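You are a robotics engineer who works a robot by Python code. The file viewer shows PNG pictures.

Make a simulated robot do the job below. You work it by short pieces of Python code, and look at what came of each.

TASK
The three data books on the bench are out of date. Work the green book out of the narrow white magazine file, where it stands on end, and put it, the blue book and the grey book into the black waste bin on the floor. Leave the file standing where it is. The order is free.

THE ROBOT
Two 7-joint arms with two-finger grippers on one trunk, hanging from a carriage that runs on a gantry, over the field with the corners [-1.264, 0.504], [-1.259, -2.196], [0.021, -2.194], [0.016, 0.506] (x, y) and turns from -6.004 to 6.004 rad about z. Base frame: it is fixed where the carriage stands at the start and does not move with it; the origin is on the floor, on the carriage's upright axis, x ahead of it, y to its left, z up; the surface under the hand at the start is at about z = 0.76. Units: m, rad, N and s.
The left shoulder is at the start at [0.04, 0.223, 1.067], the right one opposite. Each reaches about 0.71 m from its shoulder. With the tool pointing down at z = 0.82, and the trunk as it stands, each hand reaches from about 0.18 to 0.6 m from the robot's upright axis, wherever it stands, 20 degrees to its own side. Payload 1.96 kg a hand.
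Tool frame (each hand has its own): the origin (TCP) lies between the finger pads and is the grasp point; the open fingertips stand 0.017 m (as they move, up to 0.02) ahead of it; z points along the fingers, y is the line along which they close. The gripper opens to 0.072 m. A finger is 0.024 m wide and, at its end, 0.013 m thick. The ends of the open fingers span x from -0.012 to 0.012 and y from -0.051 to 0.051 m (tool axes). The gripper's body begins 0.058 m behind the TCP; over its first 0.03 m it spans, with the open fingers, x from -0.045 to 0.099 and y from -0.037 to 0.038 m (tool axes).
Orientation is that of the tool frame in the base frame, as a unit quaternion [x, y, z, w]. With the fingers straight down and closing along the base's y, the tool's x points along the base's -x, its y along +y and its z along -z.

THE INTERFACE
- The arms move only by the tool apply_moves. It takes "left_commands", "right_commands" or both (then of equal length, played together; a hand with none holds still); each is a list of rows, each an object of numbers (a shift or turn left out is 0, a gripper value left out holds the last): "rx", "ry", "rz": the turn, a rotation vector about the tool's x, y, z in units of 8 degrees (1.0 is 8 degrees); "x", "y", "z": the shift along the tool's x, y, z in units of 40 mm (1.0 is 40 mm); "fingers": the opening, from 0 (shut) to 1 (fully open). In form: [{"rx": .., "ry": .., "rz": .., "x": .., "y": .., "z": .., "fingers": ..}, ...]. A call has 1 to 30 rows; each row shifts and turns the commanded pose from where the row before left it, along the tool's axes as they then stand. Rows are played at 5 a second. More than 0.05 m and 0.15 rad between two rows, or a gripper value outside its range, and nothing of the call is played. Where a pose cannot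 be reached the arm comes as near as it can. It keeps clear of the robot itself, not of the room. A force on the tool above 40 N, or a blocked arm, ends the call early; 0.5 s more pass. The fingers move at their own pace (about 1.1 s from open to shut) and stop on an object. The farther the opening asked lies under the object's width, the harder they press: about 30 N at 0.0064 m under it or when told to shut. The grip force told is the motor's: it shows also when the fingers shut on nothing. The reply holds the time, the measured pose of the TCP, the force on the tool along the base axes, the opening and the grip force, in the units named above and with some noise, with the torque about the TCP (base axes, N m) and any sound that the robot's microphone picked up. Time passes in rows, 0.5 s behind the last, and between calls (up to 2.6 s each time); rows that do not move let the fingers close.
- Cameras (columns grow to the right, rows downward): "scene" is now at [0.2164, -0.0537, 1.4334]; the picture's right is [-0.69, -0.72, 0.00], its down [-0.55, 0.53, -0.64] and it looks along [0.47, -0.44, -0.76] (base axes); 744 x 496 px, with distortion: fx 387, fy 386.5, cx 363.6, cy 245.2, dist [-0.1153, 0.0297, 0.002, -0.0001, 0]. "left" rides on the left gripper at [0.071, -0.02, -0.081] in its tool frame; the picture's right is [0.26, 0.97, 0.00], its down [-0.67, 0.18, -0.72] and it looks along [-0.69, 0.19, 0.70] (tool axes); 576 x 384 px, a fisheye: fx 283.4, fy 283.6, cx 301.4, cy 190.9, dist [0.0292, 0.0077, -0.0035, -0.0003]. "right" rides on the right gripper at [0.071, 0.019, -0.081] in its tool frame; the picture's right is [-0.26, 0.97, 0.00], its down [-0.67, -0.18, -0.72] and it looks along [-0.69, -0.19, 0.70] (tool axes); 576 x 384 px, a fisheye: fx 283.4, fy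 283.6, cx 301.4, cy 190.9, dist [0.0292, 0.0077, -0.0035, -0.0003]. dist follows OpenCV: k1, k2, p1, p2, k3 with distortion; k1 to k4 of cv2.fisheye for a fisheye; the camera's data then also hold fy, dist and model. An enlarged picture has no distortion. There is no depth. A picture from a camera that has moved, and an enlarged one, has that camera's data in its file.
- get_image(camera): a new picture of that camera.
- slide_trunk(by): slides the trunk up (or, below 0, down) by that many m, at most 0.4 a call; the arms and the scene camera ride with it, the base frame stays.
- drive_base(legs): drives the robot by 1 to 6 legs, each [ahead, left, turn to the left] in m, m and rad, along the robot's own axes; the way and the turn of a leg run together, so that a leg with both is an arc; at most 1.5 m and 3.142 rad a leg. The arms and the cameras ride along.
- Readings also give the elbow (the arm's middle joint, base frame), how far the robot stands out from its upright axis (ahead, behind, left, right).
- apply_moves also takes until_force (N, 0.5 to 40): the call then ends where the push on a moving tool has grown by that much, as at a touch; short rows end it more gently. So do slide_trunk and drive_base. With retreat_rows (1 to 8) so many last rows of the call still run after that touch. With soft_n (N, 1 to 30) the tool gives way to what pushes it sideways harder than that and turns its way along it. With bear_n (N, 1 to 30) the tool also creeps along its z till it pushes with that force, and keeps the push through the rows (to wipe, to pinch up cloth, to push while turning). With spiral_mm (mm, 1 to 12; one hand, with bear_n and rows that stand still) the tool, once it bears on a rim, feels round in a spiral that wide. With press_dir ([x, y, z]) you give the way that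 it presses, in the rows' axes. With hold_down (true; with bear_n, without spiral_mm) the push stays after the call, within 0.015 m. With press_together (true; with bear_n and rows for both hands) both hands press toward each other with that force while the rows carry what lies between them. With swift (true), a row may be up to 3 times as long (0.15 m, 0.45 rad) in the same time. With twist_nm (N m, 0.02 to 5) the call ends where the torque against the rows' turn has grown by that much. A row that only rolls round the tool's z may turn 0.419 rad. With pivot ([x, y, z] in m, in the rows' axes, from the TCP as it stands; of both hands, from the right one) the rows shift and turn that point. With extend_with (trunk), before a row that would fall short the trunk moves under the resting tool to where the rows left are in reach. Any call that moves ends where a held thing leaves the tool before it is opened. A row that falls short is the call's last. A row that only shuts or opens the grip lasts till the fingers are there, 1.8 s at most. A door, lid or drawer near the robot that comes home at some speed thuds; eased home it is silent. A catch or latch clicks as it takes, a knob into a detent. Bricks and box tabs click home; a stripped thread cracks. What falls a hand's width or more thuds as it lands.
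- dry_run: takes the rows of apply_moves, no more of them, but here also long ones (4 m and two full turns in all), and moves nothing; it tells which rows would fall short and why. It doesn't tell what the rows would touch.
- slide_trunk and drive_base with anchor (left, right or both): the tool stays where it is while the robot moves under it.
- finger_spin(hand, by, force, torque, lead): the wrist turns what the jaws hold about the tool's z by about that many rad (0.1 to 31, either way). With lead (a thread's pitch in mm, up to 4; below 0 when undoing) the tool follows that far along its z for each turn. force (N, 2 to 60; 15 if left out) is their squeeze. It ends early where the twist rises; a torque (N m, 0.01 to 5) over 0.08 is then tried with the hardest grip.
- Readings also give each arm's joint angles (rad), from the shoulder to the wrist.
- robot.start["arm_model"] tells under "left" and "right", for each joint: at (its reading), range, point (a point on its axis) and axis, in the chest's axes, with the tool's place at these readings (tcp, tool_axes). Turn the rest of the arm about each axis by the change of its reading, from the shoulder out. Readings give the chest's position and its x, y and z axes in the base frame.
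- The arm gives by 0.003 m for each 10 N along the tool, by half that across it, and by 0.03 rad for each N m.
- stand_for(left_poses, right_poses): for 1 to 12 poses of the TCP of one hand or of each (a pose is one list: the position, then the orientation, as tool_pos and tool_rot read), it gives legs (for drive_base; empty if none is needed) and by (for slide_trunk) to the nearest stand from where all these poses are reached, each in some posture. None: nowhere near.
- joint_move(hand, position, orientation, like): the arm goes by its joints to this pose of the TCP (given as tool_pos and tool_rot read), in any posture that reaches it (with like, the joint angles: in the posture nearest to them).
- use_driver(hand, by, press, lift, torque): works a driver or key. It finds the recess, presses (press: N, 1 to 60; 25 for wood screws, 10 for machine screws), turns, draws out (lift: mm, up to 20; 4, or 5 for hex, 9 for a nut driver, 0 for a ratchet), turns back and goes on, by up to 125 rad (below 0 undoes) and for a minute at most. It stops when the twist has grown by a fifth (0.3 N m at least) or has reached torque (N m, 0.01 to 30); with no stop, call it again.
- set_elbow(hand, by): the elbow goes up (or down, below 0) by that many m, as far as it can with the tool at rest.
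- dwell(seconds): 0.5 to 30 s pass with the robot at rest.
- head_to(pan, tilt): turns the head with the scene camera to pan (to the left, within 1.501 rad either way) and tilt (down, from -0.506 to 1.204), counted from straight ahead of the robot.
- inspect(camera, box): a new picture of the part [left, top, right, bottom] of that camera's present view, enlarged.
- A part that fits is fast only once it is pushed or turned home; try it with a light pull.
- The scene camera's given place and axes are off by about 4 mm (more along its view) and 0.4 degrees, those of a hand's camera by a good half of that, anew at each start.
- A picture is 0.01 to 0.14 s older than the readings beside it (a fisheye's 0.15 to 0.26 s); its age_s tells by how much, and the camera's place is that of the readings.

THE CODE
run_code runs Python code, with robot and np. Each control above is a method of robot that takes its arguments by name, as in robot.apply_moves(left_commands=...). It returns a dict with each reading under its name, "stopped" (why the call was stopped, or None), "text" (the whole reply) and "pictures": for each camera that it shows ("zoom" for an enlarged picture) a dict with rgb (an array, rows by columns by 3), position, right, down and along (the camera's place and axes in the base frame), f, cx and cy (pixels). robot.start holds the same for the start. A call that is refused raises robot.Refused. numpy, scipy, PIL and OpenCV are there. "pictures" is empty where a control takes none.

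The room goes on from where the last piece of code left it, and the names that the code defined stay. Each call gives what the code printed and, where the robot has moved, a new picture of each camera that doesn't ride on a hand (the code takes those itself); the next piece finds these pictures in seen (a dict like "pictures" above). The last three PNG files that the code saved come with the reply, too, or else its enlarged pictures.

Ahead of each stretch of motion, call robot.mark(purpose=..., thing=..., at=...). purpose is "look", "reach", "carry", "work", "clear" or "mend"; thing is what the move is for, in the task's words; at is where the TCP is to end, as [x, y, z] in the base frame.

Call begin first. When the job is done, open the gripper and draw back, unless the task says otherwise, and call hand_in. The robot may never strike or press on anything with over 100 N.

Request:
begin()

```text
The code runs in /workdir/runs/start0.
time_s: 0.0
left_tool_pos: [0.3098, -0.0372, 1.0994]
left_tool_rot: [0.0, 1.0, 0.001, 0.0]
left_ft_force: [0.0, -0.3, -0.6]
left_torque: [0.03, -0.01, 0.03]
left_gripper_width: 0.0717
left_grip_force: 0.0
left_joint angles: [2.786, -0.187, 1.047, 1.401, 0.92, -1.295, 0.141]
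left_elbow: [0.1406, 0.1494, 1.2978]
right_tool_pos: [0.259, -0.3608, 1.093]
right_tool_rot: [0.001, 1.0, 0.0, 0.0]
right_ft_force: [0.7, 0.6, 0.2]
right_torque: [0.0, -0.02, 0.01]
right_gripper_width: 0.0721
right_grip_force: 0.0
right_joint angles: [2.96, -0.302, -1.049, 1.998, -0.901, -1.173, -0.187]
right_elbow: [0.0994, -0.1677, 1.3172]
trunk travel left (down, up): [-0.39, 0.45]
robot x, y, heading: [-0.0026, -0.0002, -0.004]
stands out: [0.354, 0.094, 0.282, 0.413]
chest position: [-0.0005, 0.0002, 1.0666]
chest axes: [[1.0, 0.0, 0.0], [0.0, 1.0, 0.0], [0.0, 0.0, 1.0]]
head pan, tilt: [-0.761, 0.871]
at 0 s; pictures: scene
```

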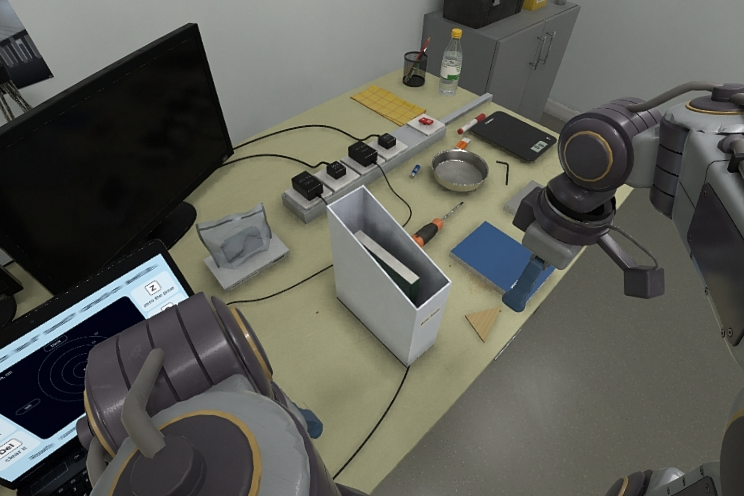

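```python
from PIL import Image
import cv2
print(robot.start.keys())
print(robot.start['text'])
print(robot.start['arm_model'])
def save(p,name,scale=1):
    im=Image.fromarray(p['rgb'])
    if scale!=1: im=im.resize((int(im.width*scale),int(im.height*scale)),Image.LANCZOS)
    im.save(name)
S0=robot.get_image(camera='scene')['pictures']['scene']
L0=robot.get_image(camera='left')['pictures']['left']
R0=robot.get_image(camera='right')['pictures']['right']
print({k:v for k,v in S0.items() if k!='rgb'})
print({k:v for k,v in L0.items() if k!='rgb'})
save(S0,'s0.png',2);save(L0,'l0.png',2);save(R0,'r0.png',2)
```

```text
dict_keys(['stopped', 'text', 'time_s', 'left_tool_pos', 'left_tool_rot', 'left_ft_force', 'left_torque', 'left_gripper_width', 'left_grip_force', 'left_joint angles', 'left_elbow', 'right_tool_pos', 'right_tool_rot', 'right_ft_force', 'right_torque', 'right_gripper_width', 'right_grip_force', 'right_joint angles', 'right_elbow', 'trunk travel left (down, up)', 'robot x, y, heading', 'stands out', 'chest position', 'chest axes', 'head pan, tilt', 'pictures', 'arm_model'])
time_s: 0.0
left_tool_pos: [0.3098, -0.0372, 1.0994]
left_tool_rot: [0.0, 1.0, 0.001, 0.0]
left_ft_force: [0.0, -0.3, -0.6]
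left_torque: [0.03, -0.01, 0.03]
left_gripper_width: 0.0717
left_grip_force: 0.0
left_joint angles: [2.786, -0.187, 1.047, 1.401, 0.92, -1.295, 0.141]
left_elbow: [0.1406, 0.1494, 1.2978]
right_tool_pos: [0.259, -0.3608, 1.093]
right_tool_rot: [0.001, 1.0, 0.0, 0.0]
right_ft_force: [0.7, 0.6, 0.2]
right_torque: [0.0, -0.02, 0.01]
right_gripper_width: 0.0721
right_grip_force: 0.0
right_joint angles: [2.96, -0.302, -1.049, 1.998, -0.901, -1.173, -0.187]
right_elbow: [0.0994, -0.1677, 1.3172]
trunk travel left (down, up): [-0.39, 0.45]
robot x, y, heading: [-0.0026, -0.0002, -0.004]
stands out: [0.354, 0.094, 0.282, 0.413]
chest position: [-0.0005, 0.0002, 1.0666]
chest axes: [[1.0, 0.0, 0.0], [0.0, 1.0, 0.0], [0.0, 0.0, 1.0]]
head pan, tilt: [-0.761, 0.871]
{'left': {'at': [2.78467, -0.18658, 1.0465, 1.40115, 0.91909, -1.29573, 0.14224], 'range': [[-1.15192, 2.96706], [-0.40143, 2.56563], [-2.56563, 2.56563], [0.03491, 2.51327], [-1.46608, 1.46608], [-2.00713, 2.00713], [-3.00197, 3.00197]], 'point': [[0.04, 0.1579, 0.0], [0.04, 0.2227, 0.0], [0.0668, 0.2082, 0.072], [0.1409, 0.1507, 0.2309], [0.2433, -0.0278, 0.2239], [0.3094, -0.0373, 0.2051], [0.3094, -0.0372, 0.1501]], 'axis': [[0.0, -1.0, 0.0], [-0.937, 0.0, 0.3494], [-0.3433, 0.1855, -0.9207], [0.8435, 0.492, -0.2154], [0.2687, -0.0392, 0.9624], [-0.142, -0.9899, -0.0007], [-0.0002, -0.0007, 1.0]], 'slides': [False, False, False, False, False, False, False], 'tcp': [0.3094, -0.0371, 0.0321], 'tool_axes': [[-1.0, 0.0002, -0.0002], [0.0002, 1.0, 0.0007], [0.0002, 0.0007, -1.0]]}, 'right': {'at': [2.96008, -0.30212, -1.04912, 1.9984, -0.89972, -1.17356, -0.18727], 'range': [[-1.15192, 2.96706], [-0.40143, 2.56563], [-2.56563, 2.56563], [0.03491, 2.51327], [-1.46608, 1.46608], [-2.00713, 2.00713], [-3.00197, 3.00197]], 'point':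 [[0.04, -0.1579, 0.0], [0.04, -0.2227, 0.0], [0.0535, -0.1994, 0.0734], [0.0998, -0.1681, 0.2493], [0.1954, -0.349, 0.2258], [0.2583, -0.3609, 0.199], [0.2583, -0.3609, 0.144]], 'axis': [[0.0, -1.0, 0.0], [0.9836, 0.0, -0.1806], [0.1724, 0.2975, 0.939], [0.826, 0.4757, -0.3024], [-0.3794, 0.0725, -0.9224], [-0.1871, -0.9823, -0.0003], [0.0006, 0.0002, -1.0]], 'slides': [False, False, False, False, False, False, False], 'tcp': [0.2584, -0.3609, 0.026], 'tool_axes': [[-1.0, 0.0009, -0.0006], [0.0009, 1.0, 0.0002], [0.0006, 0.0002, -1.0]]}}
{'position': array([ 0.2164, -0.0537,  1.4334]), 'right': array([-0.6894, -0.7244,  0.    ]), 'down': array([-0.5538,  0.5271, -0.6445]), 'along': array([ 0.4669, -0.4443, -0.7646]), 'f': 387.0, 'cx': 363.6, 'cy': 245.2, 'fy': 386.5, 'dist': array([-1.153e-01,  2.970e-02,  2.000e-03, -1.000e-04,  0.000e+00]), 'model': 'radial', 'age_s': 0.047}
{'position': array([ 0.2362, -0.0572,  1.1807]), 'right': array([-2.617e-01,  9.651e-01, -7.000e-04]), 'down': array([0.6739, 0.1832, 0.7157]), 'along': array([ 0.6909,  0.1869, -0.6984]), 'f': 283.4, 'cx': 301.4, 'cy': 190.9, 'fy': 283.6, 'dist': array([ 0.0292,  0.0077, -0.0035, -0.0003]), 'model': 'fisheye', 'age_s': 0.209}
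at 0 s; pictures: s0.png, l0.png, r0.png
```

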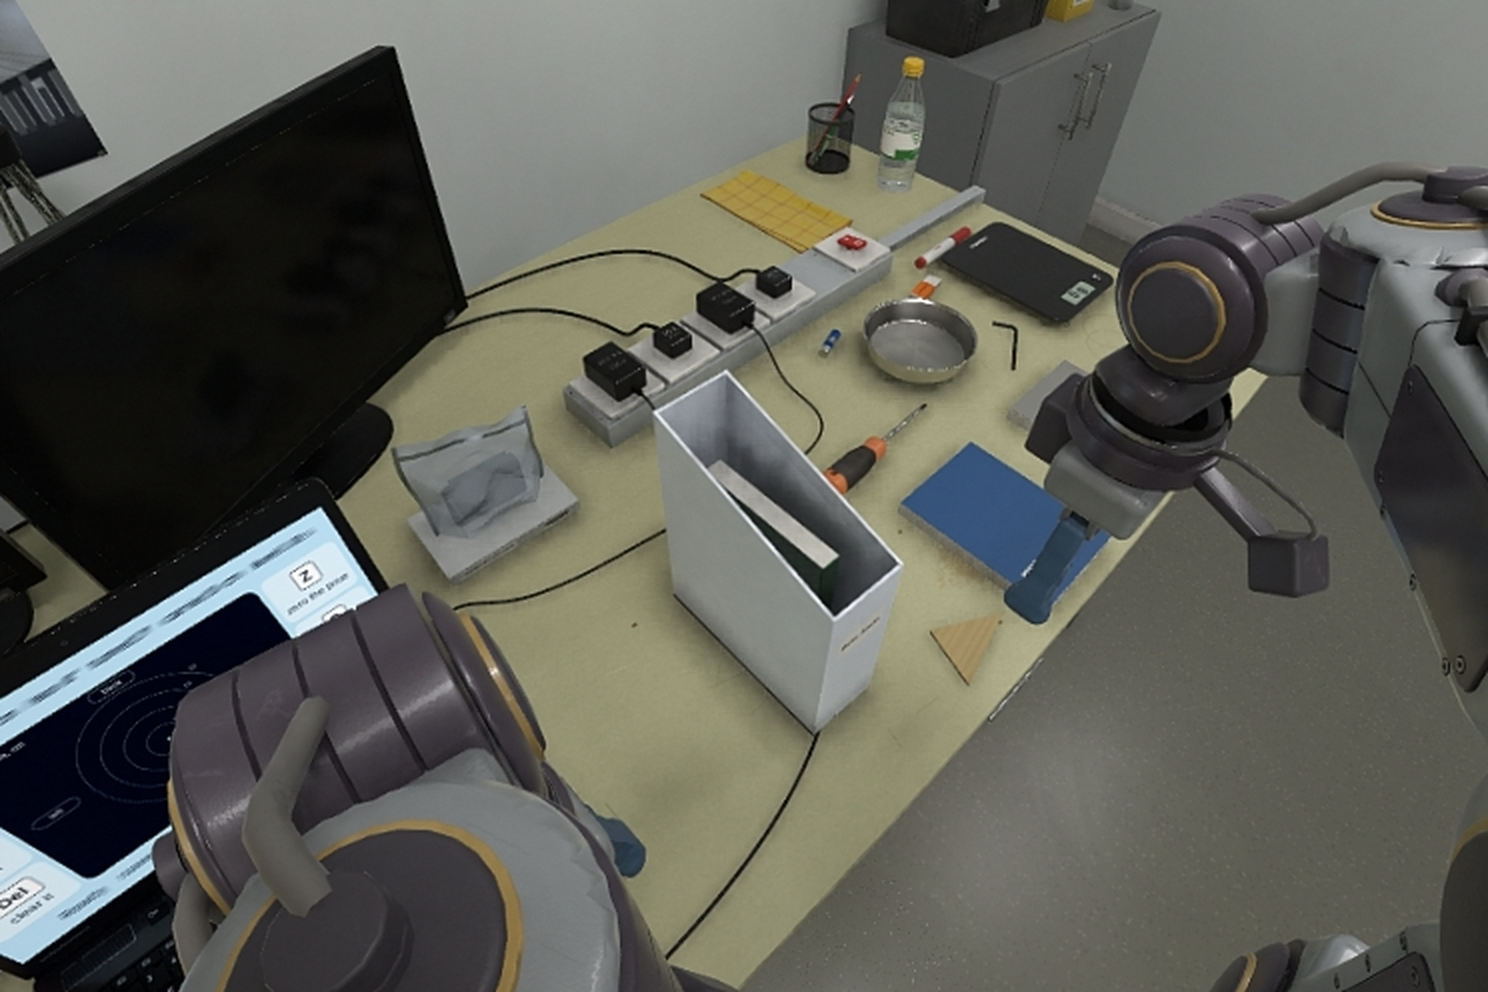

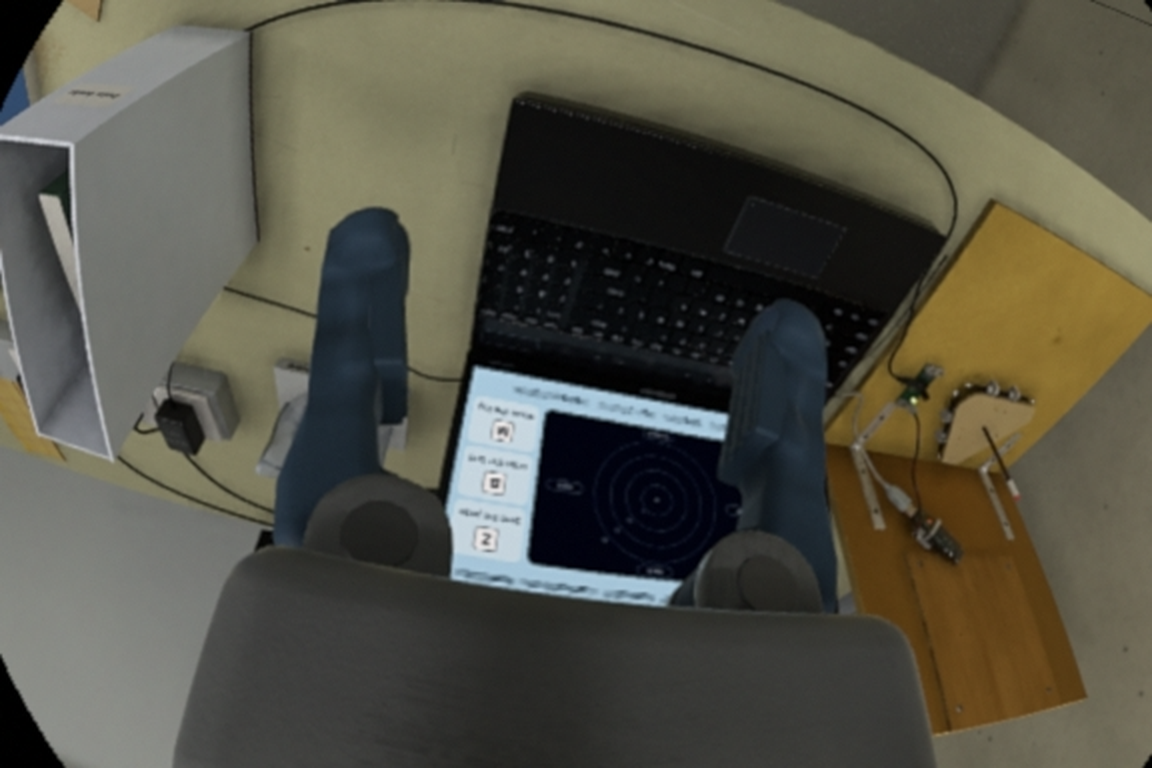

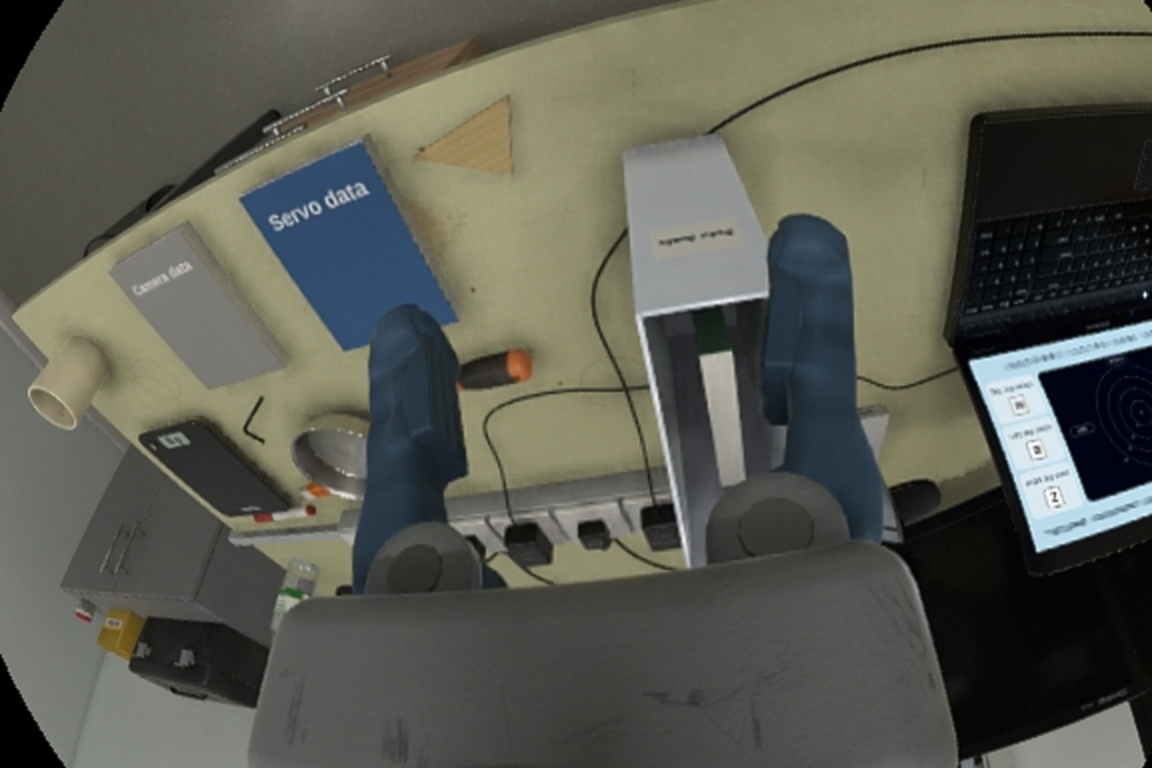

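```python
from scipy.spatial.transform import Rotation as Rot
def ray(p,u,v):
    K=np.array([[p['f'],0,p['cx']],[0,p.get('fy',p['f']),p['cy']],[0,0,1.]])
    pt=np.array([[[u,v]]],float)
    m=p.get('model')
    if m=='fisheye':
        xd=(u-K[0,2])/K[0,0];yd=(v-K[1,2])/K[1,1];td=np.hypot(xd,yd);k=p['dist'];t=td
        for i in range(30):
            t=t-(t*(1+k[0]*t**2+k[1]*t**4+k[2]*t**6+k[3]*t**8)-td)/(1+3*k[0]*t**2+5*k[1]*t**4+7*k[2]*t**6+9*k[3]*t**8)
        c=np.array([np.sin(t)*xd/td,np.sin(t)*yd/td,np.cos(t)])
    elif m is not None and 'dist' in p:
        x,y=cv2.undistortPointsIter(pt,K,np.array(p['dist'],float),None,None,(3,100,1e-10))[0,0]; c=np.array([x,y,1])
    else:
        c=np.array([(u-K[0,2])/K[0,0],(v-K[1,2])/K[1,1],1])
    d=c[0]*np.array(p['right'])+c[1]*np.array(p['down'])+c[2]*np.array(p['along'])
    return np.array(p['position']),d/np.linalg.norm(d)
def onz(p,u,v,z):
    o,d=ray(p,u,v);return o+d*(z-o[2])/d[2]
def proj(p,X):
    X=np.array(X,float)-np.array(p['position'])
    c=np.array([X@p['right'],X@p['down'],X@p['along']]);m=p.get('model')
    if m=='fisheye':
        r=np.hypot(c[0],c[1]);t=np.arctan2(r,c[2]);k=p['dist'];td=t*(1+k[0]*t**2+k[1]*t**4+k[2]*t**6+k[3]*t**8)
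        x,y=c[0]/r*td,c[1]/r*td
    else:
        x,y=c[0]/c[2],c[1]/c[2]
        if m is not None and 'dist' in p:
            k1,k2,p1,p2,k3=p['dist'];r2=x*x+y*y;g=1+k1*r2+k2*r2*r2+k3*r2**3
            x,y=x*g+2*p1*x*y+p2*(r2+2*x*x),y*g+p1*(r2+2*y*y)+2*p2*x*y
    return np.array([p['f']*x+p['cx'],p.get('fy',p['f'])*y+p['cy']])
def tri(*obs):
    A=np.zeros((3,3));b=np.zeros(3);rs=[]
    for p,u,v in obs:
        o,d=ray(p,u,v);M=np.eye(3)-np.outer(d,d);A+=M;b+=M@o;rs.append((o,M))
    X=np.linalg.solve(A,b)
    return X.round(4),[round(float(np.linalg.norm(M@(X-o))),4) for o,M in rs]
np.set_printoptions(precision=4,suppress=True)
def zoom(cam,box,name=None):
    z=robot.inspect(camera=cam,box=box)['pictures']['zoom']
    if name: save(z,name)
    return z
Z1=zoom('scene',[300,170,480,380],'z1.png')
Z2=zoom('right',[280,50,420,290],'z2.png')
Z3=zoom('right',[20,20,260,210],'z3.png')
for z in (Z1,Z2,Z3): print(z['rgb'].shape,{k:v for k,v in z.items() if k!='rgb'})
```

```text
(500, 744, 3) {'position': array([ 0.2164, -0.0537,  1.4334]), 'right': array([-0.6894, -0.7244,  0.    ]), 'down': array([-0.5538,  0.5271, -0.6445]), 'along': array([ 0.4669, -0.4443, -0.7646]), 'f': 902.2, 'cx': 308.3, 'cy': 178.5, 'age_s': 0.047}
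(576, 576, 3) {'position': array([ 0.1875, -0.3421,  1.1736]), 'right': array([0.2645, 0.9644, 0.0009]), 'down': array([ 0.6733, -0.1853,  0.7158]), 'along': array([ 0.6905, -0.1886, -0.6983]), 'f': 603.0, 'cx': 167.5, 'cy': 344.1, 'age_s': 0.194}
(576, 576, 3) {'position': array([ 0.1875, -0.3421,  1.1736]), 'right': array([0.2645, 0.9644, 0.0009]), 'down': array([ 0.6733, -0.1853,  0.7158]), 'along': array([ 0.6905, -0.1886, -0.6983]), 'f': 359.9, 'cx': 628.8, 'cy': 461.1, 'age_s': 0.194}
at 0 s; pictures: z1.png, z2.png, z3.png
```

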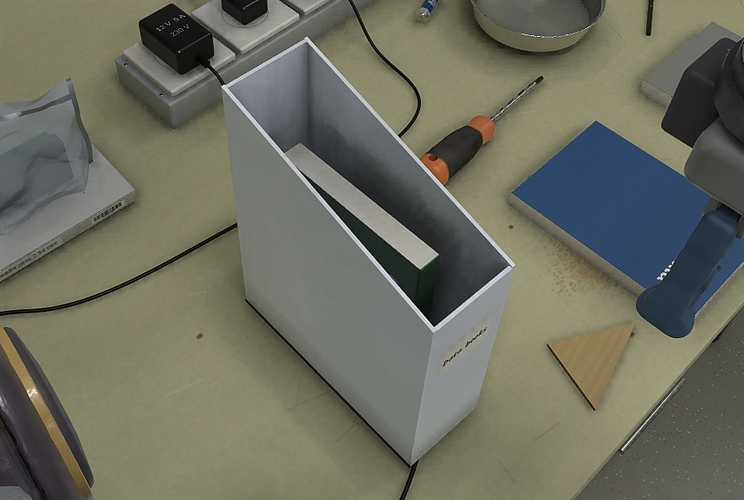

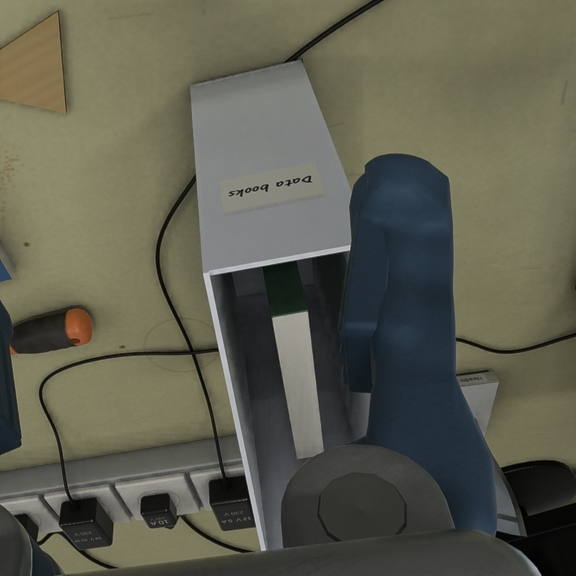

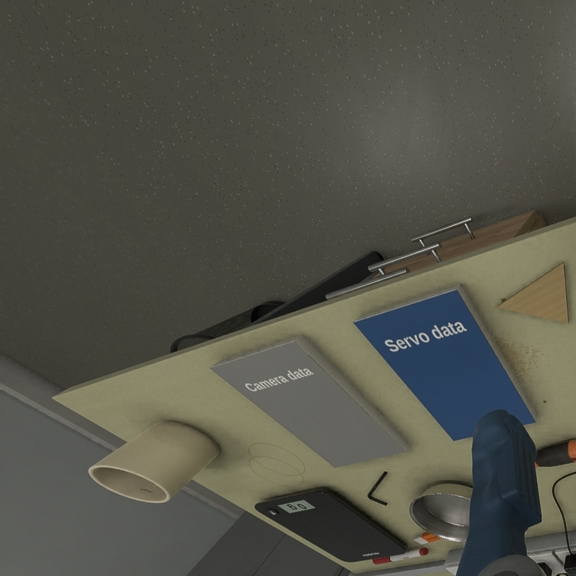

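```python
Z4=zoom('left',[0,0,140,240],'z4.png')
print('file front top y-',tri((Z1,514,265),(Z2,204,273)))
print('file front bot y-',tri((Z1,475,408),(Z2,191,85)))
print('file front bot y+',tri((Z1,411,467),(Z2,302,60)))
print('book f y+',tri((Z1,420,269),(Z2,308,311)))
print('book f y-',tri((Z1,439,254),(Z2,273,317)))
print('book b y-',tri((Z1,300,143),(Z2,297,458)))
print('tri',tri((Z1,547,343),(Z2,65,112)),tri((Z1,594,408),(Z2,58,11)))
print('blue',tri((Z1,596,121),(Z3,454,440)),tri((Z1,510,193),(Z3,534,421)))
Z5=zoom('scene',[335,215,455,320],'z5.png')
Z6=zoom('scene',[440,170,640,370],'z6.png')
```

```text
file front top y- (array([ 0.3624, -0.3733,  0.9581]), [0.0021, 0.0021])
file front bot y- (array([ 0.3573, -0.3722,  0.7645]), [0.0024, 0.0024])
file front bot y+ (array([ 0.3592, -0.2982,  0.7678]), [0.0022, 0.0022])
book f y+ (array([ 0.4027, -0.3295,  0.9544]), [0.0023, 0.0023])
book f y- (array([ 0.402 , -0.3469,  0.9547]), [0.0024, 0.0024])
book b y- (array([ 0.5374, -0.3503,  0.9508]), [0.0026, 0.0026])
tri (array([ 0.3536, -0.4627,  0.7617]), [0.0029, 0.0029]) (array([ 0.2914, -0.441 ,  0.7644]), [0.0028, 0.0028])
blue (array([ 0.4721, -0.6952,  0.7738]), [0.0034, 0.0034]) (array([ 0.4766, -0.5663,  0.7649]), [0.0027, 0.0027])
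at 0 s; pictures: z4.png, z5.png, z6.png
```

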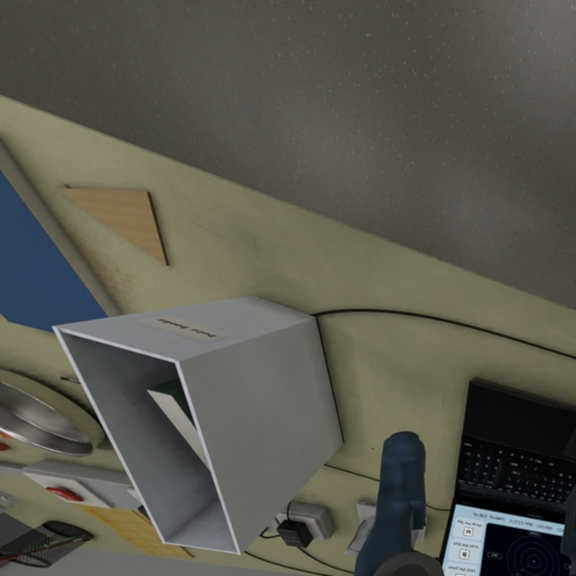

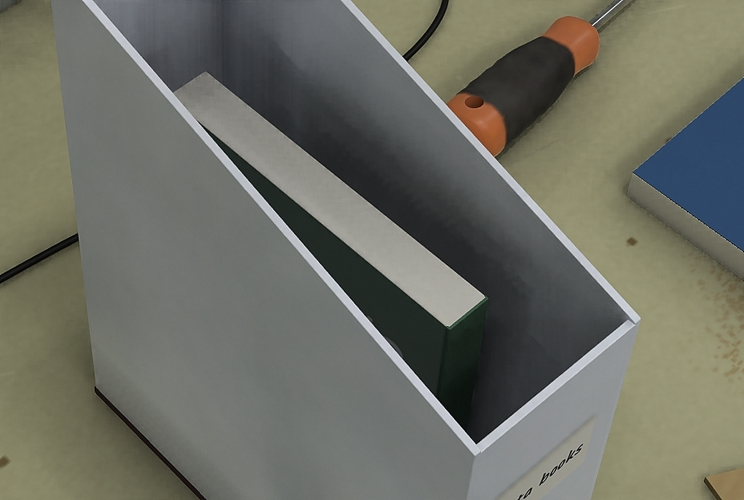

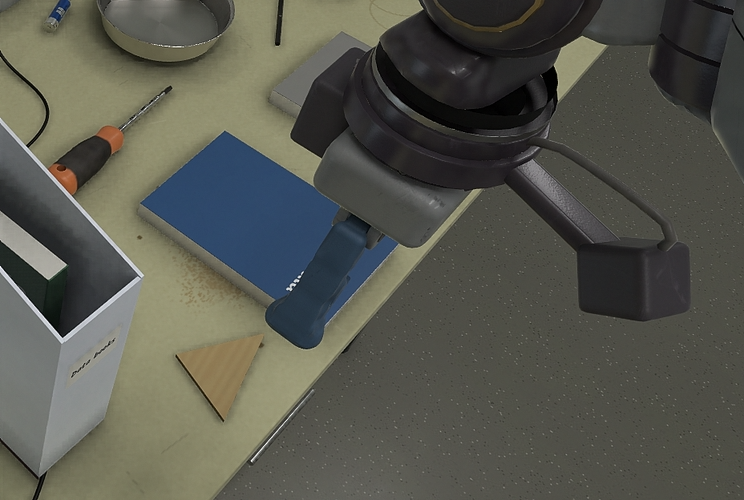

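```python
print('file front top y-',tri((Z1,514,265),(Z2,204,273),(Z4,53,326)), tri((Z2,204,273),(Z4,53,326)),tri((Z1,514,265),(Z4,53,326)))
print('file front top y+',tri((Z1,433,333),(Z4,179,361)))
print('file back top y+',tri((Z1,222,86),(Z4,241,554)))
print('file back top y-',tri((Z1,307,37),(Z4,163,544)))
print('file bot front y+',tri((Z1,411,467),(Z2,302,60),(Z4,316,316)),tri((Z2,302,60),(Z4,316,316)))
print('file bot back y+',tri((Z1,245,301),(Z4,343,441)))
print('book f y-',tri((Z1,439,254),(Z2,273,317),(Z4,147,390)),tri((Z2,273,317),(Z4,147,390)))
print('book f y+',tri((Z1,420,269),(Z2,308,311),(Z4,172,396)),tri((Z2,308,311),(Z4,172,396)))
print('tri',tri((Z4,167,265),(Z2,65,112)),tri((Z4,150,191),(Z2,58,11)))
for z in (0.76,):
    print('edge',[onz(Z3,u,v,z) for u,v in [(53,399),(200,348),(400,281),(575,222)]])
    print('edge S',[onz(S0,u/2,v/2,z) for u,v in [(745,980),(1000,690),(1260,385)]])
    print('edge L',[onz(Z4,u,v,z) for u,v in [(0,96),(575,308)]])
print('blue',[onz(Z3,u,v,0.778) for u,v in [(354,322),(457,289),(534,421),(454,440)]])
print('grey',[onz(Z3,u,v,0.778) for u,v in [(210,368),(295,340),(403,455),(334,467)]])
print('blue S',[onz(Z6,u,v,0.778) for u,v in [(225,131),(139,204)]])
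print('grey S',[onz(Z6,u,v,0.778) for u,v in [(343,32),(271,91)]])
```

```text
file front top y- (array([ 0.3576, -0.372 ,  0.9626]), [0.0048, 0.001, 0.0043]) (array([ 0.3534, -0.3707,  0.9646]), [0.0012, 0.0012]) (array([ 0.3586, -0.3741,  0.961 ]), [0.0045, 0.0045])
file front top y+ (array([ 0.362 , -0.3008,  0.96  ]), [0.0043, 0.0043])
file back top y+ (array([ 0.5704, -0.3155,  1.0112]), [0.0034, 0.0034])
file back top y- (array([ 0.5636, -0.3876,  1.0148]), [0.0035, 0.0035])
file bot front y+ (array([ 0.3555, -0.2981,  0.7701]), [0.0052, 0.0006, 0.0057]) (array([ 0.3519, -0.2976,  0.7723]), [0.0029, 0.0029])
file bot back y+ (array([ 0.572 , -0.3205,  0.7371]), [0.0054, 0.0054])
book f y- (array([ 0.3977, -0.3466,  0.9579]), [0.0046, 0.0015, 0.0039]) (array([ 0.3932, -0.3454,  0.9599]), [0.0008, 0.0008])
book f y+ (array([ 0.3986, -0.3295,  0.9574]), [0.0046, 0.0014, 0.0039]) (array([ 0.3942, -0.3286,  0.9593]), [0.0008, 0.0008])
tri (array([ 0.3456, -0.4582,  0.7692]), [0.0022, 0.0022]) (array([ 0.285 , -0.4386,  0.7663]), [0.0032, 0.0032])
edge [array([ 0.2634, -1.196 ,  0.76  ]), array([ 0.2608, -0.9146,  0.76  ]), array([ 0.26  , -0.6195,  0.76  ]), array([ 0.2592, -0.416 ,  0.76  ])]
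edge S [array([ 0.2643, -0.118 ,  0.76  ]), array([ 0.269 , -0.4618,  0.76  ]), array([ 0.2616, -1.1066,  0.76  ])]
edge L [array([ 0.2533, -0.5338,  0.76  ]), array([0.2513, 0.0368, 0.76  ])]
blue [array([ 0.2801, -0.6881,  0.778 ]), array([ 0.2796, -0.555 ,  0.778 ]), array([ 0.4649, -0.5566,  0.778 ]), array([ 0.4666, -0.6872,  0.778 ])]
grey [array([ 0.2808, -0.9069,  0.778 ]), array([ 0.2795, -0.7717,  0.778 ]), array([ 0.473 , -0.7819,  0.778 ]), array([ 0.4666, -0.9071,  0.778 ])]
blue S [array([ 0.4723, -0.696 ,  0.778 ]), array([ 0.4728, -0.559 ,  0.778 ])]
grey S [array([ 0.4705, -0.9179,  0.778 ]), array([ 0.4729, -0.779 ,  0.778 ])]
at 0 s; pictures: none, as the robot has not moved
```

```python
Za=zoom('right',[30,40,160,140],'za.png')
Zb=zoom('right',[0,100,130,384],'zb.png')
Zc=zoom('scene',[500,0,744,200],'zc.png')
for u,v in [(0,60),(30,0),(150,0),(288,0),(0,150),(0,190)]: print((u,v),onz(R0,u,v,0))
for u,v in [(288,0),(400,0),(570,0),(575,100),(575,200),(575,380)]: print((u,v),onz(L0,u,v,0))
```

```text
(0, 60) [-0.1322 -2.0281  0.    ]
(30, 0) [-0.2412 -1.5564  0.    ]
(150, 0) [ 0.1155 -0.9584  0.    ]
(288, 0) [ 0.3263 -0.4321  0.    ]
(0, 150) [ 0.3164 -2.7393  0.    ]
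(0, 190) [ 0.6031 -3.3207  0.    ]
(288, 0) [ 0.4029 -0.0662  0.    ]
(400, 0) [0.2626 0.3521 0.    ]
(570, 0) [-0.1801  1.1488  0.    ]
(575, 100) [0.2313 1.6257 0.    ]
(575, 200) [0.8813 2.6199 0.    ]
(575, 380) [ -7.7175 -15.8707   0.    ]
at 0 s; pictures: za.png, zb.png, zc.png
```

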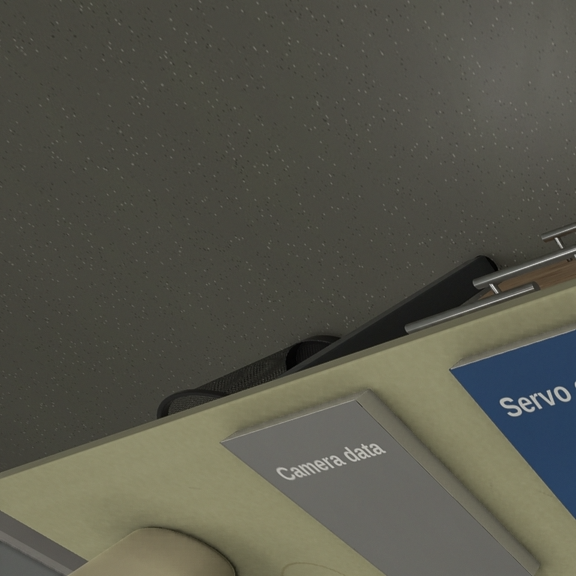

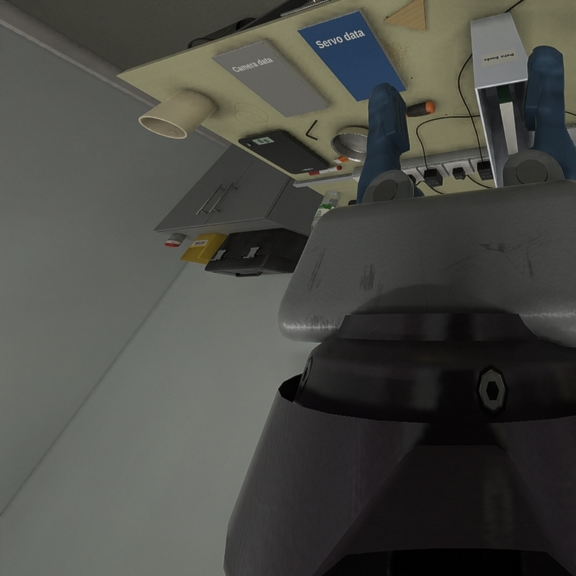

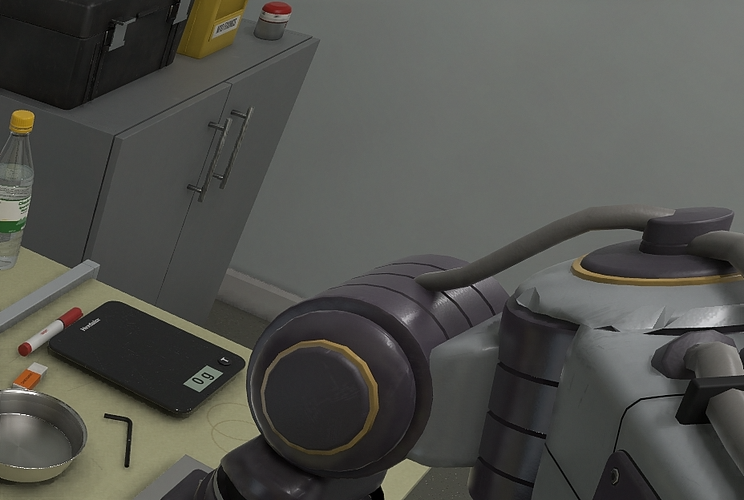

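```python
print([onz(Za,u,v,0) for u,v in [(310,339),(288,352),(338,337)]])
for z in (0.28,0.35,0.4): print(z,[onz(Za,u,v,z) for u,v in [(180,392),(160,410),(225,396)]])
Zd=zoom('right',[35,85,105,135],'zd.png')
Ze=zoom('left',[120,90,440,320],'ze.png')
Zf=zoom('scene',[485,215,605,325],'zf.png')
```

```text
[array([ 0.336, -1.592,  0.   ]), array([ 0.3444, -1.6605,  0.    ]), array([ 0.3478, -1.534 ,  0.    ])]
0.28 [array([ 0.3106, -1.5813,  0.28  ]), array([ 0.325 , -1.6493,  0.28  ]), array([ 0.3353, -1.5177,  0.28  ])]
0.35 [array([ 0.3009, -1.4843,  0.35  ]), array([ 0.3142, -1.5469,  0.35  ]), array([ 0.3237, -1.4256,  0.35  ])]
0.4 [array([ 0.294 , -1.4149,  0.4   ]), array([ 0.3065, -1.4737,  0.4   ]), array([ 0.3154, -1.3598,  0.4   ])]
at 0 s; pictures: zd.png, ze.png, zf.png
```

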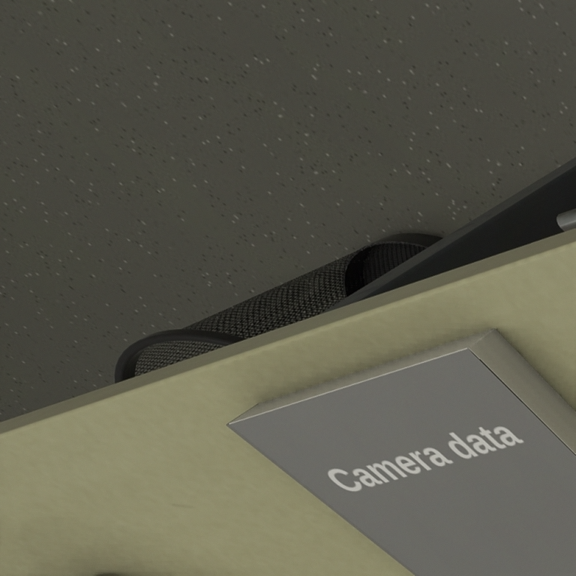

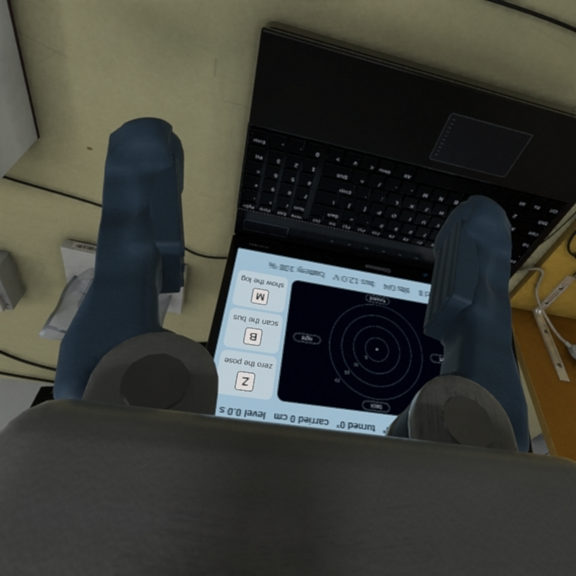

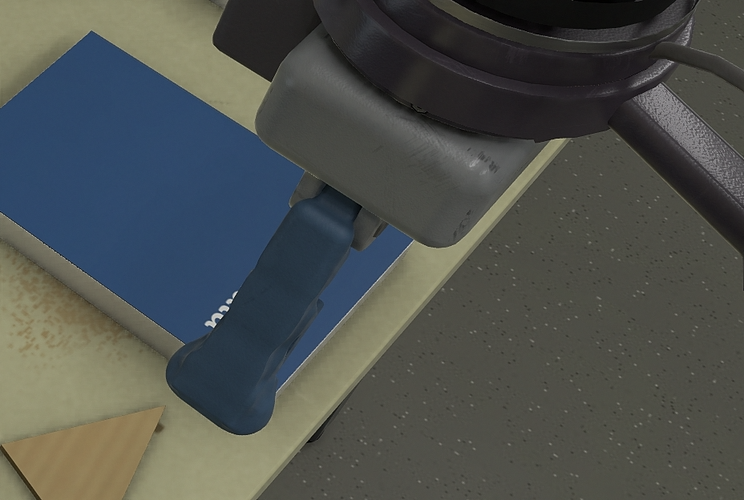

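```python
st=robot.get_image(camera='scene')
def pose(r,h): return np.array(r[h+'_tool_pos'],float),Rot.from_quat(r[h+'_tool_rot'])
print(st.keys())
pl,Rl=pose(robot.start,'left');pr,Rr=pose(robot.start,'right')
def ontoolx(p,u,v,x,P,R):
    o,d=ray(p,u,v);o=R.inv().apply(o-P);d=R.inv().apply(d);return o+d*(x-o[0])/d[0]
for n,(u,v) in dict(tipout=(110,135),tip=(145,118),tipin=(172,128),o1=(104,190),o2=(98,250),o3=(92,285),o4=(60,345),o5=(55,395),piv=(155,378),padend=(180,250),padend2=(160,252),discL=(85,385),discT=(155,332),piv2=(465,425),tip2=(490,196),o21=(511,250),o22=(511,310),o23=(528,420)).items():
    print(n,ontoolx(Ze,u,v,0.012,pl,Rl),ontoolx(Ze,u,v,0.007,pl,Rl))
```

```text
dict_keys(['stopped', 'text', 'taken', 'pictures'])
tipout [ 0.012  -0.0569  0.0068] [ 0.007 -0.06   0.014]
tip [ 0.012  -0.0524  0.0172] [ 0.007  -0.0551  0.0252]
tipin [ 0.012  -0.0455  0.0156] [ 0.007  -0.0476  0.0235]
o1 [ 0.012  -0.0514 -0.0121] [ 0.007  -0.054  -0.0065]
o2 [ 0.012  -0.0467 -0.028 ] [ 0.007  -0.0488 -0.0237]
o3 [ 0.012  -0.0448 -0.0357] [ 0.007  -0.0468 -0.032 ]
o4 [ 0.012  -0.0448 -0.0473] [ 0.007  -0.0468 -0.0445]
o5 [ 0.012  -0.0423 -0.0547] [ 0.007  -0.0441 -0.0525]
piv [ 0.012  -0.0306 -0.0505] [ 0.007  -0.0315 -0.048 ]
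padend [ 0.012  -0.0336 -0.0245] [ 0.007  -0.0347 -0.0199]
padend2 [ 0.012  -0.0368 -0.0259] [ 0.007  -0.0381 -0.0214]
discL [ 0.012  -0.0392 -0.0528] [ 0.007  -0.0408 -0.0505]
discT [ 0.012  -0.0328 -0.0428] [ 0.007  -0.0338 -0.0397]
piv2 [ 0.012   0.0191 -0.0518] [ 0.007   0.0222 -0.0494]
tip2 [0.012  0.0436 0.0188] [0.007  0.0487 0.027 ]
o21 [ 0.012   0.0432 -0.0039] [0.007  0.0483 0.0024]
o22 [ 0.012   0.0365 -0.0244] [ 0.007   0.0411 -0.0198]
o23 [ 0.012   0.0318 -0.0495] [ 0.007   0.036  -0.0469]
at 0 s; pictures: none, as the robot has not moved
```

```python
Zg=zoom('right',[305,135,405,255],'zg.png')
Zh=zoom('left',[0,55,80,235],'zh.png')
Zi=zoom('right',[160,95,450,305],'zi.png')
print(Zg['position'],Zh['position'],Zi['position'],Rr.inv().apply(Zg['position']-pr),Rl.inv().apply(Zh['position']-pl))
```

```text
[ 0.1875 -0.3421  1.1736] [ 0.2362 -0.0572  1.1807] [ 0.1875 -0.3421  1.1736] [ 0.0715  0.0186 -0.0806] [ 0.0736 -0.0198 -0.0813]
at 0 s; pictures: zg.png, zh.png, zi.png
```

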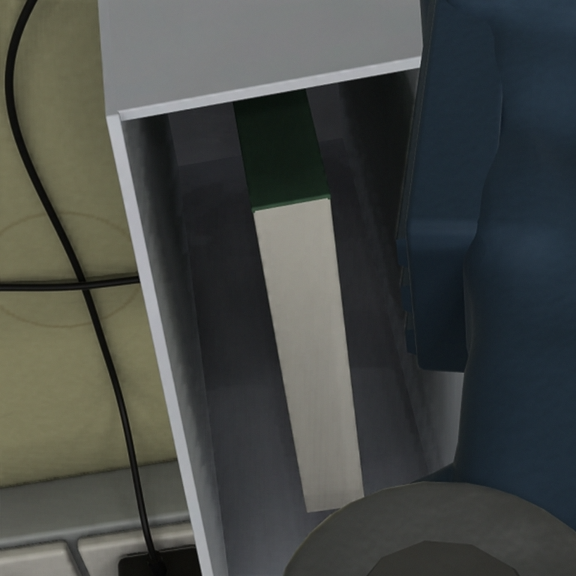

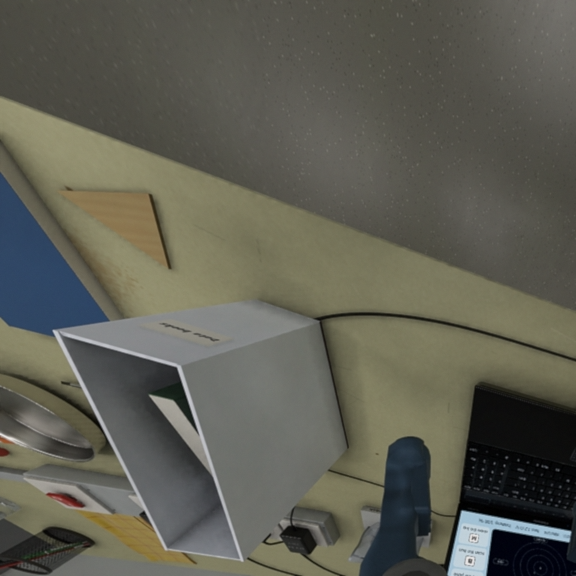

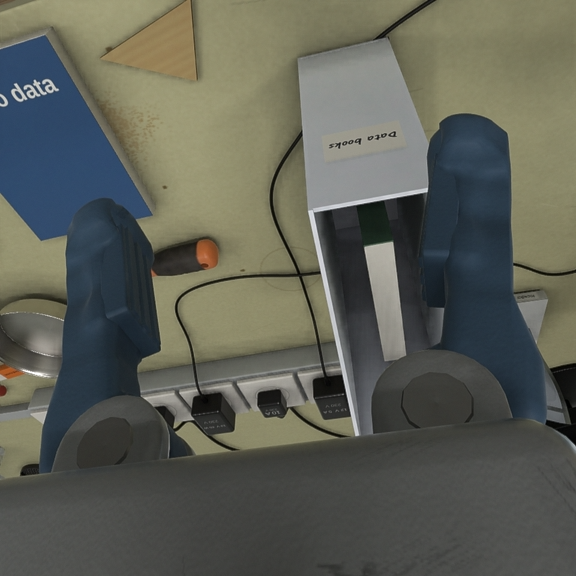

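```python
for n,(u,v) in dict(pivA=(105,440),pivB=(438,402),padA=(105,312),padB=(447,250),padA2=(124,310),padB2=(424,251),tipA=(100,198),tipB=(466,113),oA=(66,240),oB=(508,150),o4A=(42,430),o4B=(543,365)).items():
    print(n,ontoolx(Zi,u,v,0.012,pr,Rr),ontoolx(Zi,u,v,0.009,pr,Rr))
from scipy.optimize import least_squares
def adj(p,d):
    q=dict(p);R=Rot.from_rotvec(d[3:6]);q['position']=np.array(p['position'])+d[:3]
    for k in('right','down','along'): q[k]=R.apply(p[k])
    return q
def model(x):
    fx,fy,fa,W,D,h1,h2,bx,by,ba,T,Lb,H,zt=x[:14]
    u=np.array([np.cos(fa),np.sin(fa),0]);v=np.array([-u[1],u[0],0]);o=np.array([fx,fy,zt]);Z=np.array([0,0,1.])
    P={}
    for s,n in((1,'p'),(-1,'m')):
        P['ft'+n]=o+s*W/2*v+h1*Z;P['fb'+n]=o+s*W/2*v;P['bt'+n]=o+s*W/2*v+D*u+h2*Z;P['bb'+n]=o+s*W/2*v+D*u
    u=np.array([np.cos(ba),np.sin(ba),0]);v=np.array([-u[1],u[0],0]);o=np.array([bx,by,zt+H])
    for s,n in((1,'p'),(-1,'m')):
        P['kf'+n]=o+s*T/2*v;P['kb'+n]=o+s*T/2*v+Lb*u
    return P
obs=[(0,Z5,'ftm',640,320),(0,Z5,'ftp',475,456),(0,Z1,'btp',222,86),(0,Z1,'btm',307,37),(0,Z1,'fbp',411,468),(0,Z1,'fbm',475,409),(0,Z5,'bbp',95,392),
(0,Z5,'kfp',446,330),(0,Z5,'kfm',487,298),(0,Z5,'kbm',206,71),
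(1,Zg,'ftm',106,114),(1,Z2,'fbm',191,85),(1,Z2,'fbp',302,60),(1,Zg,'kfm',252,208),(1,Zg,'kfp',330,195),(1,Zg,'kbm',306,513),
(2,Zh,'ftm',53,331),(2,Zh,'ftp',182,366),(2,Zh,'btp',243,561),(2,Zh,'btm',165,550),(2,Zh,'fbp',320,320),(2,Zh,'bbp',348,447),(2,Zh,'kfm',149,394),(2,Zh,'kfp',175,400)]
def res(x):
    P=model(x);r=[]
    for c,p,n,u,v in obs:
        r+=list((proj(adj(p,x[14+6*c:20+6*c]),P[n])-[u,v])/1.2)
    for c in range(3):
        d=x[14+6*c:20+6*c];s=(1,.6,.6)[c]
        r+=list(d[:3]/(0.004*s))+list(d[3:]/(0.006*s))
    r.append((x[13]-0.76)/0.004)
    return np.array(r)
x0=np.r_[0.36,-0.335,-0.05,0.073,0.2,0.2,0.25,0.4,-0.338,-0.05,0.018,0.135,0.195,0.76,np.zeros(18)]
sol=least_squares(res,x0,x_scale=0.01);sd=np.sqrt(np.diag(np.linalg.inv(sol.jac.T@sol.jac)))
for n,a,b in zip('fx,fy,fa,W,D,h1,h2,bx,by,ba,T,Lb,H,zt'.split(','),sol.x,sd): print(n,round(a,4),round(b,4))
print(sol.x[14:].reshape(3,6));print(sol.fun.round(1))
```

```text
pivA [ 0.012  -0.0239 -0.0487] [ 0.009  -0.0261 -0.0471]
pivB [ 0.012   0.0232 -0.0495] [ 0.009   0.0235 -0.0479]
padA [ 0.012  -0.031  -0.0232] [ 0.009  -0.0335 -0.0203]
padB [ 0.012   0.0304 -0.0235] [ 0.009   0.031  -0.0207]
padA2 [ 0.012  -0.027  -0.0236] [ 0.009  -0.0293 -0.0207]
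padB2 [ 0.012   0.0269 -0.0228] [ 0.009   0.0273 -0.0199]
tipA [ 0.012  -0.0429  0.0151] [ 0.009 -0.046  0.02 ]
tipB [0.012  0.0432 0.0147] [0.009  0.0444 0.0195]
oA [ 0.012  -0.0475  0.0013] [ 0.009  -0.0509  0.0054]
oB [ 0.012   0.0467 -0.001 ] [0.009  0.0481 0.003 ]
o4A [ 0.012  -0.0356 -0.0456] [ 0.009  -0.0384 -0.0439]
o4B [ 0.012   0.0368 -0.0463] [ 0.009   0.0377 -0.0446]
fx 0.361 0.0021
fy -0.3363 0.002
fa -0.0418 0.004
W 0.0741 0.0006
D 0.1996 0.0015
h1 0.2005 0.0017
h2 0.2594 0.002
bx 0.4004 0.0022
by -0.3386 0.0021
ba -0.0202 0.004
T 0.0182 0.0003
Lb 0.1328 0.0011
H 0.1955 0.0018
zt 0.7598 0.0032
[[-0.0057 -0.0039 -0.0023  0.0053 -0.0064  0.0016]
 [-0.0007 -0.0003  0.0005 -0.0037 -0.0058 -0.0006]
 [ 0.0028  0.0017  0.0004  0.0046 -0.009   0.0004]]
[ 0.9 -0.7  0.7  0.4 -0.5  0.6 -0.3 -0.1 -2.4 -0.2 -1.2 -0.4  0.2 -0.
  0.6  0.  -0.9 -0.1  0.5  0.5  0.4 -0.4  0.3  0.3 -1.2  0.3 -0.4  0.2
  0.1 -0.6  0.1  0.9  0.3 -0.8 -0.8 -0.8  0.1  0.  -0.5  0.   1.2  2.6
 -0.3  0.5  0.3  0.2  0.1  0.2 -1.4 -1.  -0.6  0.9 -1.1  0.3 -0.3 -0.1
  0.2 -1.  -1.6 -0.2  1.2  0.7  0.2  1.3 -2.5  0.1 -0.1]
at 0 s; pictures: none, as the robot has not moved
```

```python
from scipy.interpolate import CubicSpline, PchipInterpolator
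from scipy.spatial.transform import Slerp
RD=Rot.from_quat([0,1,0,0])
def Rz(a): return Rot.from_rotvec([0,0,a])
def Ry(a): return Rot.from_rotvec([0,a,0])
def Rx(a): return Rot.from_rotvec([a,0,0])
def tilt(a,yaw=0): return Rz(yaw)*Ry(-np.radians(a))*RD
last=robot.start
def torows(P0,R0_,poses,fing=None):
    rows=[];P,R=P0,R0_
    for i,(p,r) in enumerate(poses):
        d=R.inv().apply(np.array(p)-P)/0.04;w=np.degrees((R.inv()*r).as_rotvec())/8
        row=dict(x=float(d[0]),y=float(d[1]),z=float(d[2]),rx=float(w[0]),ry=float(w[1]),rz=float(w[2]))
        if fing is not None and fing[i] is not None: row['fingers']=float(fing[i])
        rows.append(row);P,R=np.array(p),r
    return rows
def curve(P0,R0_,wps,v=0.035,w=0.12,n=None,blend=0.25):
    Ps=np.array([P0]+[np.array(p,float) for p,_ in wps]);Rs=Rot.concatenate([R0_]+[r for _,r in wps])
    seg=[max(np.linalg.norm(Ps[i+1]-Ps[i])/v,(Rs[i].inv()*Rs[i+1]).magnitude()/w,1e-3) for i in range(len(Ps)-1)]
    s=np.r_[0,np.cumsum(seg)];T=s[-1]
    if n is None: n=int(np.ceil(T+2))
    vel=np.minimum(1,np.minimum(np.arange(n)+1,n-np.arange(n))/3.);t=np.cumsum(vel)/vel.sum()*T
    sl=Slerp(s,Rs);out=[]
    hw=blend*min(seg)*2 if len(seg)>1 else 0
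    for ti in t:
        h=min(hw,ti,max(T-ti,0));ts=np.clip(ti+np.linspace(-h,h,9),0,T)
        p=np.array([np.interp(ts,s,Ps[:,k]).mean() for k in range(3)])
        out.append((p,sl(ts).mean()))
    return out
def plan(h,wps,fingers=None,**k):
    P,R=pose(last,h);c=curve(P,R,wps,**k)
    return torows(P,R,c,None if fingers is None else [fingers]*len(c))
def show(r,hs=('left','right')):
    print('t',r.get('time_s'),'stopped:',r['stopped'],'| base',r.get('robot x, y, heading'),'chest',r.get('chest position'))
    for h in hs:
        print(h,r[h+'_tool_pos'],'z_ax',Rot.from_quat(r[h+'_tool_rot']).apply([0,0,1]).round(3),'y_ax',Rot.from_quat(r[h+'_tool_rot']).apply([0,1,0]).round(3),'F',r[h+'_ft_force'],'M',r[h+'_torque'],'w',r[h+'_gripper_width'],'g',r[h+'_grip_force'],'q',r[h+'_joint angles'],'elb',r[h+'_elbow'])
    ex=[l for l in r['text'].split('\n') if not l.startswith(('left_','right_','time_s','chest','head pan','robot x','stands','trunk travel'))]
    if ex: print(ex)
def go(h,rows,**k):
    global last
    last=robot.apply_moves(**{h+'_commands':rows},**k);show(last,(h,));return last
Rg=tilt(17,-0.03);Pg=np.array([0.439,-0.3395,0.955]);Ppre=Pg-0.065*Rg.apply([0,0,1])
P,R=pose(last,'right')
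rows=torows(P,R,[(Ppre,Rg),(Pg,Rg),(Pg+[0,0,0.1],Rg),(Pg+[0,0,0.2],Rg),(Pg+[-0.01,0,0.24],Rg),(Pg+[-0.03,0,0.28],Rg)])
print(robot.dry_run(right_commands=rows)['text'])
```

```text
every row is in reach
at 0 s; pictures: scene
```

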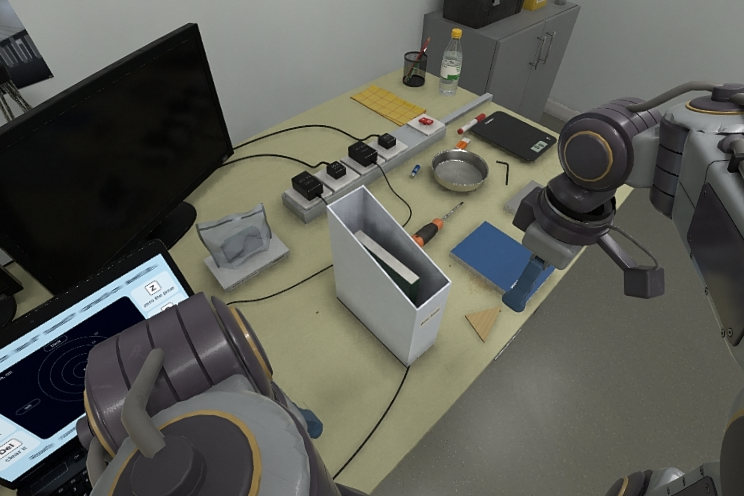

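```python
robot.mark(purpose='reach',thing='green book',at=Pg.tolist())
rows=plan('right',[(Ppre+[-0.03,0,0.04],tilt(15,-0.03)),(Ppre,Rg)],fingers=0.028/0.072,v=0.03)
go('right',rows)
R1=robot.get_image(camera='right')['pictures']['right'];save(R1,'r1.png',2)
Y1=zoom('right',[190,60,420,290],'y1.png')
Y2=zoom('scene',[320,170,470,320],'y2.png')
print(Ppre)
```

```text
t 2.4 stopped: None | base [-0.0026, -0.0002, -0.004] chest [-0.0005, 0.0002, 1.0666]
right [0.4208, -0.3406, 1.0162] z_ax [ 0.289 -0.01  -0.957] y_ax [ 0.029  1.    -0.002] F [0.2, 0.3, -0.4] M [0.03, 0.0, -0.01] w 0.0281 g 0.1 q [2.662, -0.161, -0.74, 1.791, -0.752, -0.637, 0.035] elb [0.18, -0.198, 1.2881]
["right joints allow a turn about the tool's z of: [3.491, -3.316]"]
[ 0.42   -0.3389  1.0172]
at 2 s; pictures: scene, r1.png, y1.png, y2.png
```

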